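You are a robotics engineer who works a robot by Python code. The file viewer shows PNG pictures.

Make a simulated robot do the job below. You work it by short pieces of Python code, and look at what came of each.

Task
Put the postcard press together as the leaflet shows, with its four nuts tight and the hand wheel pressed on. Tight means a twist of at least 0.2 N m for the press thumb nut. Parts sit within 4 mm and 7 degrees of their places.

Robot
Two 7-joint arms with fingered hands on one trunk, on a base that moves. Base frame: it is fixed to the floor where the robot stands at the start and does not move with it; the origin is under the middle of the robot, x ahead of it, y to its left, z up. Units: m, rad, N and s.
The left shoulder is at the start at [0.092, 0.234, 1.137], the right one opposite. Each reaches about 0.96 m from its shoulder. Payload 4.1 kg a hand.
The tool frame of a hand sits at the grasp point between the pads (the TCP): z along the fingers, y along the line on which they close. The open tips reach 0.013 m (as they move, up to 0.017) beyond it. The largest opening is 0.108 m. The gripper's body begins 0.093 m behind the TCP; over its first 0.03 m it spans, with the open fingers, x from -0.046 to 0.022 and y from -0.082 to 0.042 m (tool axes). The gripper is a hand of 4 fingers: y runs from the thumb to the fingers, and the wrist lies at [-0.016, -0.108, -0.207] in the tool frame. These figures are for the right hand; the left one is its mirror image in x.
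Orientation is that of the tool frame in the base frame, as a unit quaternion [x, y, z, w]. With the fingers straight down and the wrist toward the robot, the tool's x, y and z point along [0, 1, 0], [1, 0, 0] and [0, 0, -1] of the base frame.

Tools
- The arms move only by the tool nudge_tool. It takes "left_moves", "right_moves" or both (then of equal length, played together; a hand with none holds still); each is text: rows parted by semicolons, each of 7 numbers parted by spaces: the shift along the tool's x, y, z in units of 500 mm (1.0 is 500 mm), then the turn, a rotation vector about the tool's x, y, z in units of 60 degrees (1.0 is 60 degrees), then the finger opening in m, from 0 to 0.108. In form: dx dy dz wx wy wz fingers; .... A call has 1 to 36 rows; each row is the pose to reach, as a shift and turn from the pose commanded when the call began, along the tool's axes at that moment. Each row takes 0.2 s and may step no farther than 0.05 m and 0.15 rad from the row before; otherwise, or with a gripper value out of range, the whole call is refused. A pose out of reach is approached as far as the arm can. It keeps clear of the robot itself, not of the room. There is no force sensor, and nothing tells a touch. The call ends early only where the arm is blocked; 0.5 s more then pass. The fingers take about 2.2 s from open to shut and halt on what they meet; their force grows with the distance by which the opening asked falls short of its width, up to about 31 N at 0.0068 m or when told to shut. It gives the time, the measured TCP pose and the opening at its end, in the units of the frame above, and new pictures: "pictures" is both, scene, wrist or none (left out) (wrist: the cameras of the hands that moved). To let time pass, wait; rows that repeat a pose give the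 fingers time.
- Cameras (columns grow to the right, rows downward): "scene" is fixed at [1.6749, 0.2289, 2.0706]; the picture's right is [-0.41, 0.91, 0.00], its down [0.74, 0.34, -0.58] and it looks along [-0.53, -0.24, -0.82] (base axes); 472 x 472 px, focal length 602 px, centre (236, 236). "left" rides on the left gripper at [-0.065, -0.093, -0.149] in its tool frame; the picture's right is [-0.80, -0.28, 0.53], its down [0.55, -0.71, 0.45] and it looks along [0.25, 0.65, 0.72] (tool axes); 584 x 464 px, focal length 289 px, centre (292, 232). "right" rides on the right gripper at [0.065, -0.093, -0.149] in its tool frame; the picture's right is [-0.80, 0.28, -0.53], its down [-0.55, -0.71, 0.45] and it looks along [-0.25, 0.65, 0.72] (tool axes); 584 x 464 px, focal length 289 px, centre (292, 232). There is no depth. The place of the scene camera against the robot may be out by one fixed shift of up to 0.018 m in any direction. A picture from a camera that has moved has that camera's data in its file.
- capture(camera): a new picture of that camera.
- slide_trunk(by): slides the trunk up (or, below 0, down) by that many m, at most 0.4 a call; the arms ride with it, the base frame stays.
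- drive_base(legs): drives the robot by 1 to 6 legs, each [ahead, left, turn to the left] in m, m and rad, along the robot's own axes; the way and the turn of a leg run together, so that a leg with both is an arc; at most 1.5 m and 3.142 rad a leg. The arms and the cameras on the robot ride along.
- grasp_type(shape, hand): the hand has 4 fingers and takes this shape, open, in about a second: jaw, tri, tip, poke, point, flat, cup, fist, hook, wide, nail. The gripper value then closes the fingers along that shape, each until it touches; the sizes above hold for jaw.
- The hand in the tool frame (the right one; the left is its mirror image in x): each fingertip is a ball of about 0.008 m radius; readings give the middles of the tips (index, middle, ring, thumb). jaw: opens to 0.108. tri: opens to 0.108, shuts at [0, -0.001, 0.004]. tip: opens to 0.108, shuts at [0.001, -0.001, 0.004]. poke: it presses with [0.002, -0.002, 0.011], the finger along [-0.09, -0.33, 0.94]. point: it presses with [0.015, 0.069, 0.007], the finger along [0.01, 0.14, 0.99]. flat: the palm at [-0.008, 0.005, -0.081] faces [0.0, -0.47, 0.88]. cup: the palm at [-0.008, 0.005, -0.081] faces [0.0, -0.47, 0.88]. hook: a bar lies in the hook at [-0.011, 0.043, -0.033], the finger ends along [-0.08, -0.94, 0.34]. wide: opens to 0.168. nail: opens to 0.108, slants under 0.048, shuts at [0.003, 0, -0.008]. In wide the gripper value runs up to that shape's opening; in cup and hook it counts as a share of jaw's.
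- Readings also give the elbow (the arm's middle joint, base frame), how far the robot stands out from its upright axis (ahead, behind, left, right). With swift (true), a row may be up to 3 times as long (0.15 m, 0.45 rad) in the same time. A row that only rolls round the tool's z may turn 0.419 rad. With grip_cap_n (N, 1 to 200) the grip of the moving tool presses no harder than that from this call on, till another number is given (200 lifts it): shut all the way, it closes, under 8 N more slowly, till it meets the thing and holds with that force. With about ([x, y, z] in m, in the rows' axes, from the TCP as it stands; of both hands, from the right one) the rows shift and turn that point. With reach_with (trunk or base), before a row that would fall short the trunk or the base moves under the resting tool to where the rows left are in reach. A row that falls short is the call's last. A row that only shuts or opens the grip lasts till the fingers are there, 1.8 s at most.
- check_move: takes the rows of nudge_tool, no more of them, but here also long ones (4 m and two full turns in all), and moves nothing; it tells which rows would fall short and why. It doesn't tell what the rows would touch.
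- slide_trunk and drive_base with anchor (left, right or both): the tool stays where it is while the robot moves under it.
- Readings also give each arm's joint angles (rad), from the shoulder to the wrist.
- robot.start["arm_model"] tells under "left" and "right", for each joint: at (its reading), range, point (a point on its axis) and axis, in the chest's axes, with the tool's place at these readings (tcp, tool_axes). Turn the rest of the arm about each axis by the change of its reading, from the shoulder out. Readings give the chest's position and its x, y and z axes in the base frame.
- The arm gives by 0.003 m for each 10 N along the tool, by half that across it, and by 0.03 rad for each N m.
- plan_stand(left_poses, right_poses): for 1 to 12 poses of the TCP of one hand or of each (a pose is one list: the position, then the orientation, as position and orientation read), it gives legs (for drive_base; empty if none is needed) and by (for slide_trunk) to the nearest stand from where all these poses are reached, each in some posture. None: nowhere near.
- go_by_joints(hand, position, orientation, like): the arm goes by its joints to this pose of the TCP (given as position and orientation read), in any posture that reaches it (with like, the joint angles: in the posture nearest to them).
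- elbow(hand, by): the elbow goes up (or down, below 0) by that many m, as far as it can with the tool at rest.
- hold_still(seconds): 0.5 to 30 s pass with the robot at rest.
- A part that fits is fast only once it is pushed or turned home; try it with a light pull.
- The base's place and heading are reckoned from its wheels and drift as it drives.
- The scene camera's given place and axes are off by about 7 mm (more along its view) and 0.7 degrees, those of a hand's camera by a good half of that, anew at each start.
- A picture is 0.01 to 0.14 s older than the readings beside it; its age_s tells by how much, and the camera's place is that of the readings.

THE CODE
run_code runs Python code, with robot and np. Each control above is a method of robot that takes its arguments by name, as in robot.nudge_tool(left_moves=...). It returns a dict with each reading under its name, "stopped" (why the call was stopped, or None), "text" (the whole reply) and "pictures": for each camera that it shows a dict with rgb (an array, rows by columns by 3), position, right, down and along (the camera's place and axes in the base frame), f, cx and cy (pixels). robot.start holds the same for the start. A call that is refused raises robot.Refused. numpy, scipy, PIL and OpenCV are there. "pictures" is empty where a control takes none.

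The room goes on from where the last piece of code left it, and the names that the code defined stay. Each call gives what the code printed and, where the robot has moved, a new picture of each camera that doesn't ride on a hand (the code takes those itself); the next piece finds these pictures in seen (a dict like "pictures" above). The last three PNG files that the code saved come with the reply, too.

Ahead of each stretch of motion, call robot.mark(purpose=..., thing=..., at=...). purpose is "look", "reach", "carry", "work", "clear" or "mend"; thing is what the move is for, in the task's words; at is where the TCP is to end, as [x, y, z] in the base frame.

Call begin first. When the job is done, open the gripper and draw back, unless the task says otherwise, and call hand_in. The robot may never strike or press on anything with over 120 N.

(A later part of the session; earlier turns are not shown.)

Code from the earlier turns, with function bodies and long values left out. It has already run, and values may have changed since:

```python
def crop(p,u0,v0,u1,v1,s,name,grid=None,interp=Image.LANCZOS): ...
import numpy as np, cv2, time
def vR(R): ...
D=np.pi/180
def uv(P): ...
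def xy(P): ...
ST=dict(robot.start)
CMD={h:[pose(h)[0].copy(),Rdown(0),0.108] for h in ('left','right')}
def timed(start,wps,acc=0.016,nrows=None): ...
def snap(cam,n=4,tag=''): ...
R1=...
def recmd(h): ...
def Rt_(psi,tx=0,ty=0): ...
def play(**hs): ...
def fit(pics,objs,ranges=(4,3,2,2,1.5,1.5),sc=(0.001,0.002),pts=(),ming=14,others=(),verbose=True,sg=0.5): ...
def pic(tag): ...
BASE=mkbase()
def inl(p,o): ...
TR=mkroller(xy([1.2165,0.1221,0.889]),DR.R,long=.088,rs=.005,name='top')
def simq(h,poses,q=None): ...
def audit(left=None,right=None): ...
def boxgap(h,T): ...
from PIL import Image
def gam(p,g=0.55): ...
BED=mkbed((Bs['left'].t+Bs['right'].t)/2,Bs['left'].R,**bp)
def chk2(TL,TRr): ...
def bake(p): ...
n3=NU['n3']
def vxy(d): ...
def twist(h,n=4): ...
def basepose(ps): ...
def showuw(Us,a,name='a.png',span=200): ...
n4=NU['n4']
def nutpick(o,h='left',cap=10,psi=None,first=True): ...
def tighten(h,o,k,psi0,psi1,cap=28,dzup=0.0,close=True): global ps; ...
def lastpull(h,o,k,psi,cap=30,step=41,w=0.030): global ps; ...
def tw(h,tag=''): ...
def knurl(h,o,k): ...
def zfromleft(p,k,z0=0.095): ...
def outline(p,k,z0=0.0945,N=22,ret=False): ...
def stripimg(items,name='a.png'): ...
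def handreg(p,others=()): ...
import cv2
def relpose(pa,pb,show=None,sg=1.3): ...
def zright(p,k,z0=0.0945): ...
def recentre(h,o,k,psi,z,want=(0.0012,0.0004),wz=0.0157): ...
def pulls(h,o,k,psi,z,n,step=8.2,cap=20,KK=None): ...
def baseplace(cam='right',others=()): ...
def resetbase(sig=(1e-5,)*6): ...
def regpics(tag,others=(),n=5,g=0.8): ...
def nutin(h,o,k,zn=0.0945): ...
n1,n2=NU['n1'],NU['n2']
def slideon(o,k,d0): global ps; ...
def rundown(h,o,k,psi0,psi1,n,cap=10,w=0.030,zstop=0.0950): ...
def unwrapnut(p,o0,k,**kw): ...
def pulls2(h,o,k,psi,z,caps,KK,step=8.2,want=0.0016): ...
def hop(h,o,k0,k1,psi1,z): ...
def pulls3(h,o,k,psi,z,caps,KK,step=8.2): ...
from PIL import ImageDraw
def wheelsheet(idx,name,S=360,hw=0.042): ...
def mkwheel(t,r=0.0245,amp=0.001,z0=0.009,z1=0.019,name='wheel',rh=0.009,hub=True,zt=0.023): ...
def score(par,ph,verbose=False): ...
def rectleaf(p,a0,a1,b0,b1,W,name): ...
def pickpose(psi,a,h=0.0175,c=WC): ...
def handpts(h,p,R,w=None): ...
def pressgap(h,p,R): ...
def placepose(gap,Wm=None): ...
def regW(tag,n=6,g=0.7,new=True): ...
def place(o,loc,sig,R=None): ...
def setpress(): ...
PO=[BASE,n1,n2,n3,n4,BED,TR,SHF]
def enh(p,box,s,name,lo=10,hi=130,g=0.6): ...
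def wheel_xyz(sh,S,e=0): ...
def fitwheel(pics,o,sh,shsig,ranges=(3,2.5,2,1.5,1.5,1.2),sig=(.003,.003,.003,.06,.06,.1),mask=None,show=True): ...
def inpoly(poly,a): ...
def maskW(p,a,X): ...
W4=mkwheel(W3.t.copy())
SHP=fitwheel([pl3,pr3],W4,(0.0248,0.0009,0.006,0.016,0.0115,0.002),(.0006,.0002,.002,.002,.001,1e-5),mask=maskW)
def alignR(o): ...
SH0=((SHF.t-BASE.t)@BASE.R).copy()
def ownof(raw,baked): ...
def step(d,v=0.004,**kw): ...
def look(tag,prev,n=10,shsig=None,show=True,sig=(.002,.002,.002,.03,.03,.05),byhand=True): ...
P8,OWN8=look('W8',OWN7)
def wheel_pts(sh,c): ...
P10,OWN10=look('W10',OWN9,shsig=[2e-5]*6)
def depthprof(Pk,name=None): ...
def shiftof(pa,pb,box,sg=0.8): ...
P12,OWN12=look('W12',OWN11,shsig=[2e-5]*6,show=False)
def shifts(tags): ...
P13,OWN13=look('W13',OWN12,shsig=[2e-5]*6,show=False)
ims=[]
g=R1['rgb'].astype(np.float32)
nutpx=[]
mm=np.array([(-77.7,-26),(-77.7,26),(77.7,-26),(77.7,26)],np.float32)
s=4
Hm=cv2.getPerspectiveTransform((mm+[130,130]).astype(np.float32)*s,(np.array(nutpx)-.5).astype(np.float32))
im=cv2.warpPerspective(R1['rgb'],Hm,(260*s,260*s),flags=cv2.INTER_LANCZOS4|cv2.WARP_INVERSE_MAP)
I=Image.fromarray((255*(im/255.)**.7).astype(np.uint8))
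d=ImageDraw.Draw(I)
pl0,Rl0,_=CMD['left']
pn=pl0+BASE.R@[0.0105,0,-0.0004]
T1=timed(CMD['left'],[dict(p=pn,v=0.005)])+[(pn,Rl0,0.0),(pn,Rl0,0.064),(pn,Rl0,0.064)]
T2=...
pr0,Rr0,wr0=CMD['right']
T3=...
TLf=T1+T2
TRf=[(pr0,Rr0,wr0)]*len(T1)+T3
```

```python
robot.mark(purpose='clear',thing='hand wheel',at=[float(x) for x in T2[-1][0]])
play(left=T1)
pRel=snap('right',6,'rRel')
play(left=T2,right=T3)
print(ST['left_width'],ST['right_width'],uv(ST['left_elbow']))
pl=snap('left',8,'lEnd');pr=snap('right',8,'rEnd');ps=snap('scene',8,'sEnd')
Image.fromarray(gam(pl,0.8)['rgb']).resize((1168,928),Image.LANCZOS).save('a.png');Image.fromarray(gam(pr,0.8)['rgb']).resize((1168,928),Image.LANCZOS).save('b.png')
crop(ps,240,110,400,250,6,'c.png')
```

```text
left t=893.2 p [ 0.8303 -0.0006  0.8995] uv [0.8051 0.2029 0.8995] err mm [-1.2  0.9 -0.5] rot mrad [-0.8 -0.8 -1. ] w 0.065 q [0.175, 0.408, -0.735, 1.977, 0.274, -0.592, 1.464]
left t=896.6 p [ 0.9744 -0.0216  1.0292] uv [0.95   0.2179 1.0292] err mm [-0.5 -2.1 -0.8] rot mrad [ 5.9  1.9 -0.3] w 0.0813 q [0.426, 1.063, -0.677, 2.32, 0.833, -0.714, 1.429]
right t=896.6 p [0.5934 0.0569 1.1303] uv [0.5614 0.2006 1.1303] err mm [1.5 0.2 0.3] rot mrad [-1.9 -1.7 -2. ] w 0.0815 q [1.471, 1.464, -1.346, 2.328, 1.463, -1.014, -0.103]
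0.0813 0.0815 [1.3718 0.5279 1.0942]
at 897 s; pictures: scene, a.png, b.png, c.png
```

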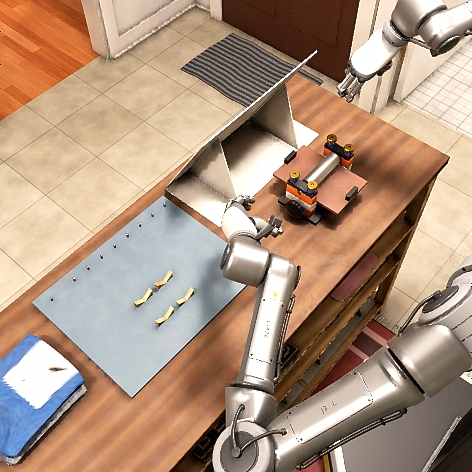

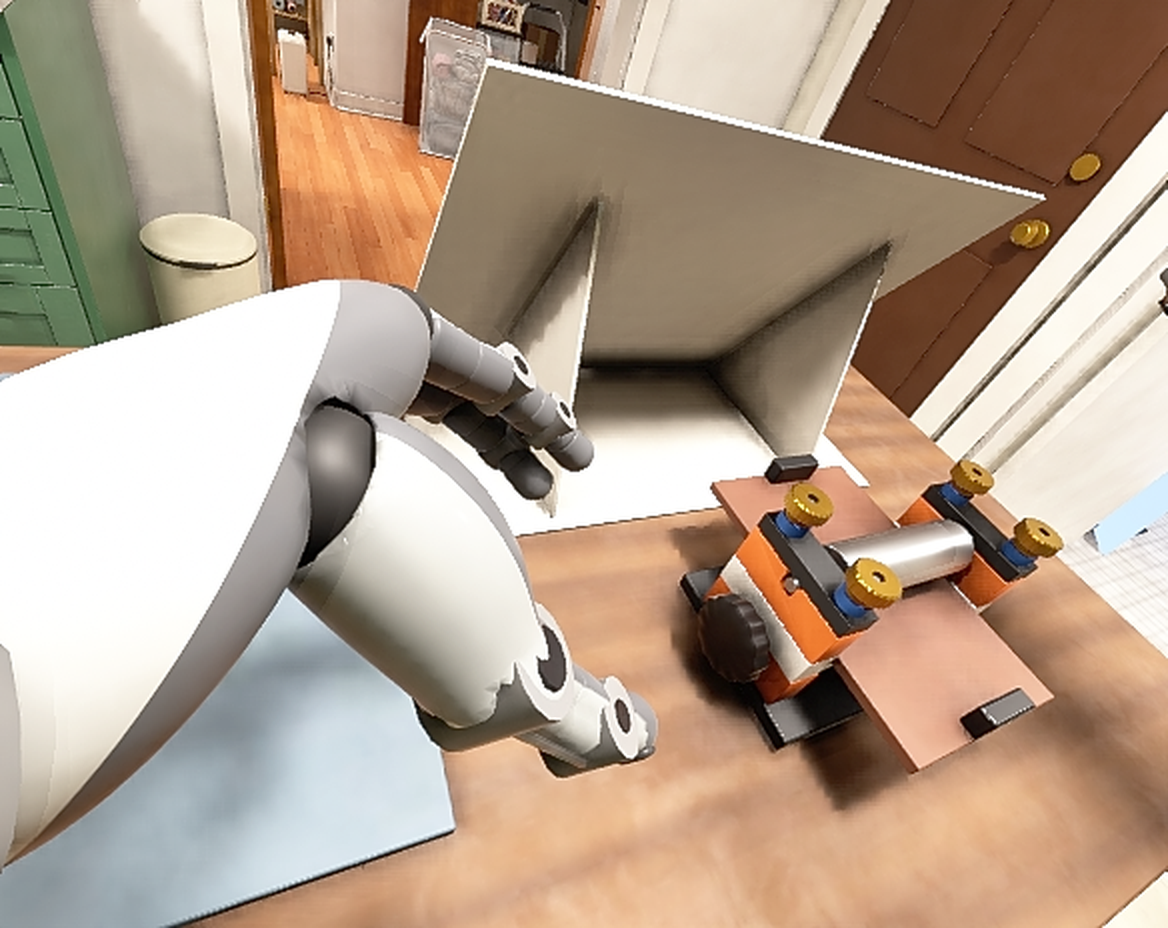

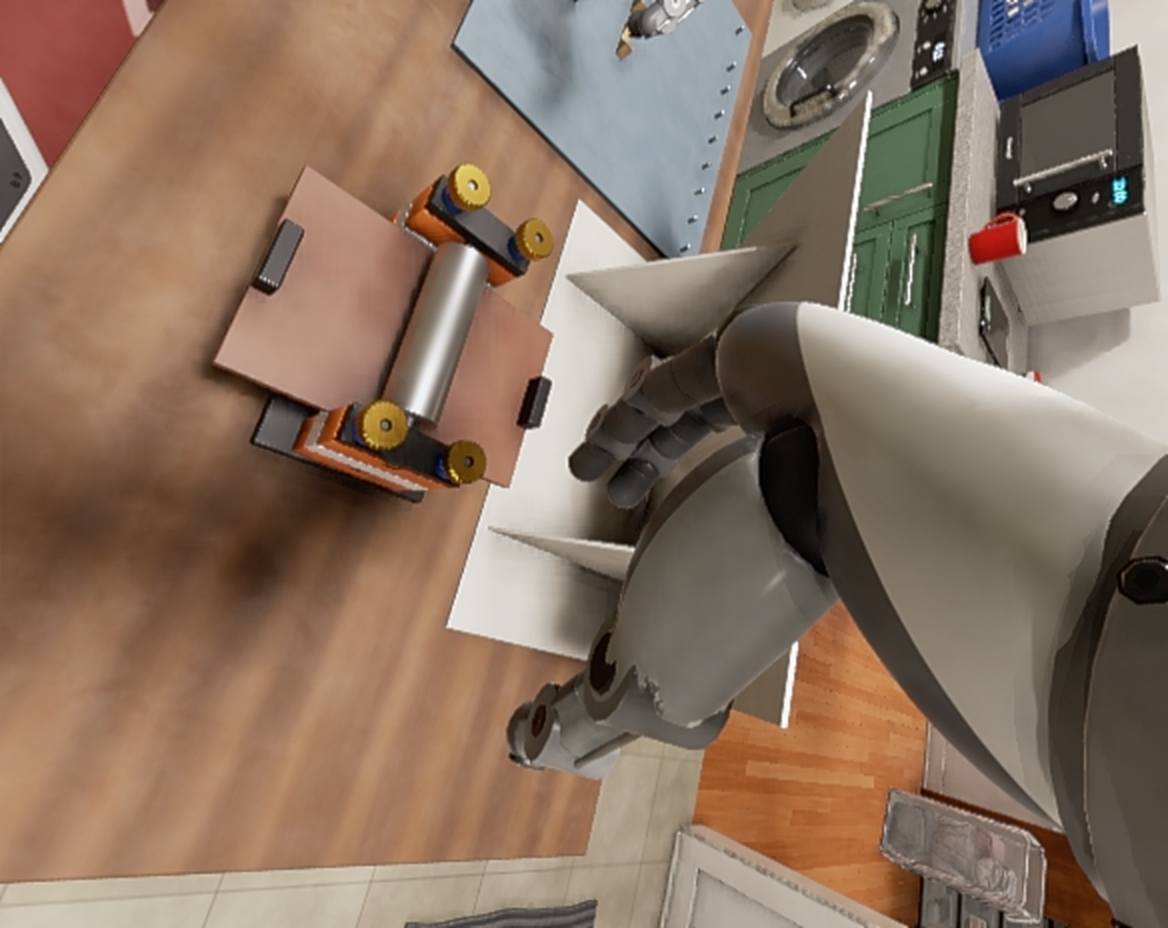

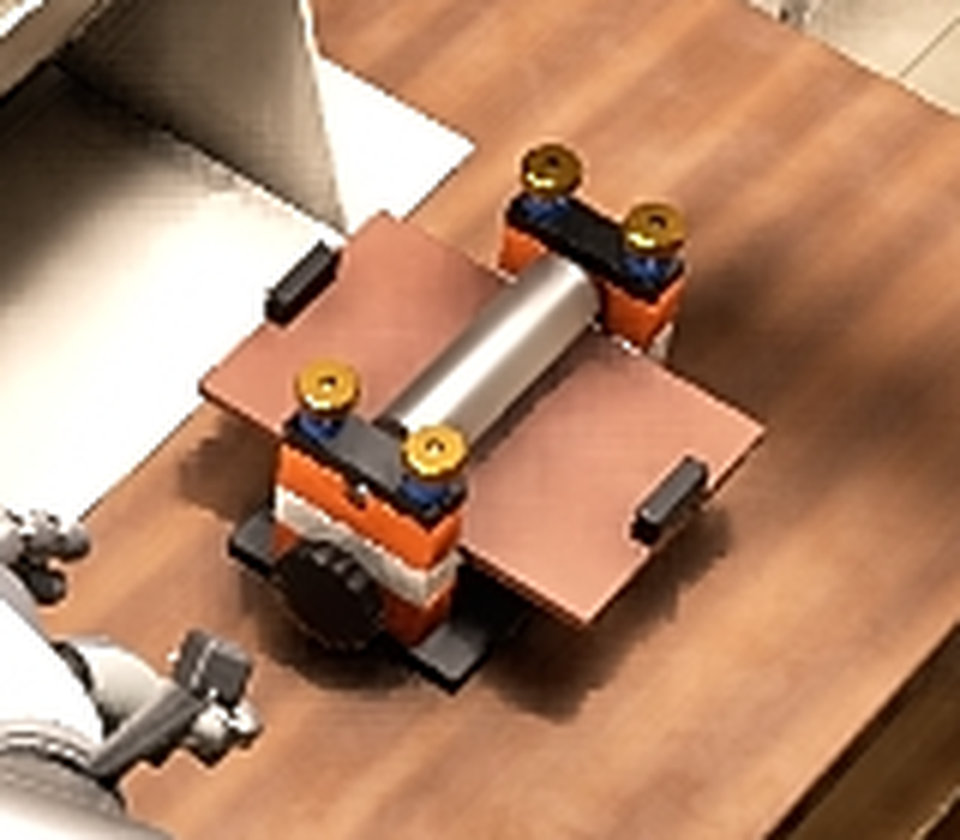

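```python
tl={h:recmd(h) for h in CMD};P=[]
for cch,h in zip('lr',('left','right')):
    p=gam(pic(cch+'End'),0.75);p['tools']=tl;p['own']=np.r_[OWN8[h][:3],0,0,0];P.append(bake(p))
setpress();place(W4,(0.0925,SH0[1],SH0[2]),(1e-5,)*6,BASE.R.T@W4.R)
fit(P,[BASE,BED],ranges=(6,4,3,2),sc=(.003,.005),others=[W4,TR],verbose=False);P=[bake(p) for p in P]
setpress();BED.sig=np.array([.002,.004,.001,.01,.01,.01])
for o in(n1,n2,n3,n4): o.sig=np.array([.0005,.0005,.001,1e-4,1e-4,1e-4])
fit(P,PO[:-1],ranges=(3,2,1.5,1.5,1.2),sc=(.002,.004),others=[W4],verbose=False)
print([(p['tag'],inl(p,BASE),inl(p,BED)) for p in P])
for o in PO[1:-1]: print(o.name,((o.t-BASE.t)@BASE.R*1000).round(1),(vR(BASE.R.T@o.R)/D).round(1))
P=[bake(p) for p in P];P[0]['rgb']=gam(pic('lEnd'),0.55)['rgb']
fitwheel(P[:1],W4,SHP,[1e-5]*6,sig=(.002,.0002,.0002,.03,.03,.15),ranges=(2.5,2,1.5,1.2));print('hub face u',((W4.t-BASE.t)@BASE.R*1000).round(1))
# the picture just after the release, right camera
pq=gam(pRel,0.6);pq['own']=OWN8['right'].copy();pq=bake(pq);print([(float(a),b) for a,b in depthprof([None,pq])[1] if b>4])
```

```text
[('lEnd', (925, np.float64(0.8237837837837838)), (430, np.float64(0.7837209302325582))), ('rEnd', (984, np.float64(0.7855691056910569)), (668, np.float64(0.6826347305389222)))]
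n1 [-77.8  26.7  94.9] [-0. -0.  0.]
n2 [-77.8 -25.5  95.2] [-0. -0.  0.]
n3 [77.7 26.8 95. ] [-0.  0.  0.]
n4 [ 77.9 -25.4  95.3] [-0. -0.  0.]
bed [-0.6 -0.7 40. ] [ 0.5  0.1 89.8]
top [ 0.4  0.1 69.3] [0.  0.1 0. ]
wheel-shaft mm [-12.72   0.57  -0.51] axis deg (v,z) [ 1.22 -0.6 ] shape [25.55  0.63  4.74 15.46 11.69  2.  ] sd [ 0.17  0.12  0.19 11.38  3.8   5.47  0.01  0.01  0.01  0.01  0.01  0.01]
   lEnd 205 med 0.23 in 0.85
hub face u [93.3  0.6 21. ]
[(80.9, 7.3), (82.5, 11.9), (83.6, 4.2), (85.5, 10.2), (87.5, 17.7), (90.0, 7.0), (91.8, 14.1), (93.6, 7.5), (107.0, 9.4), (109.9, 5.4), (111.1, 12.6)]
at 897 s; pictures: x.png, a.png
```

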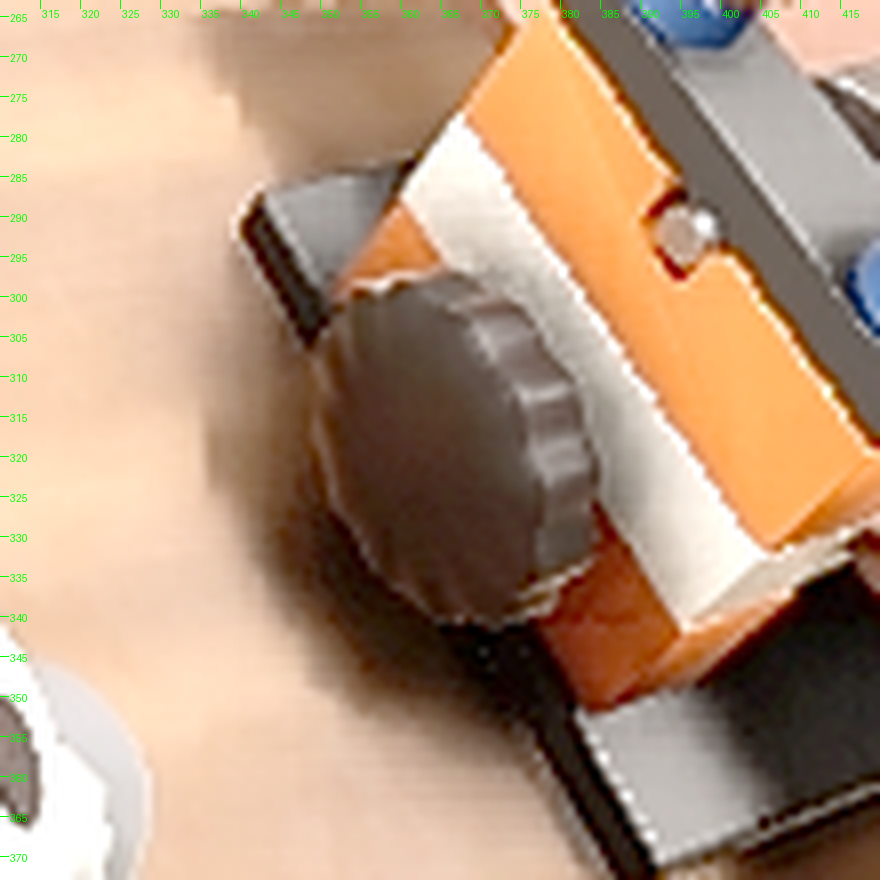

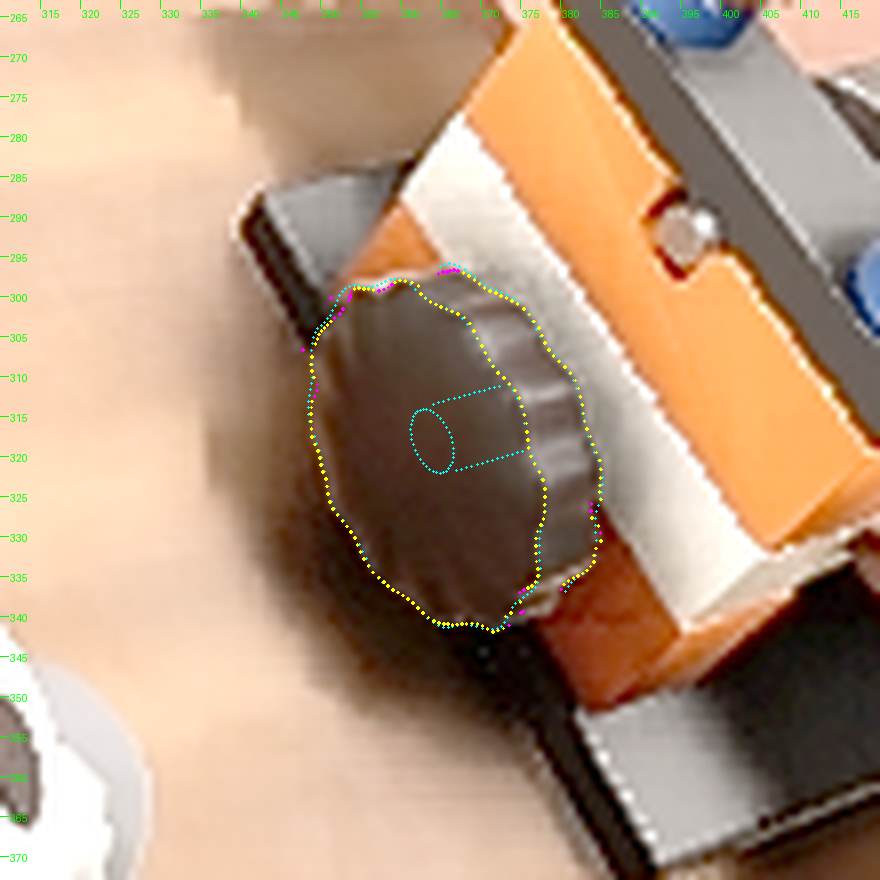

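Request:
hand_in()

```text
Handed in.
```

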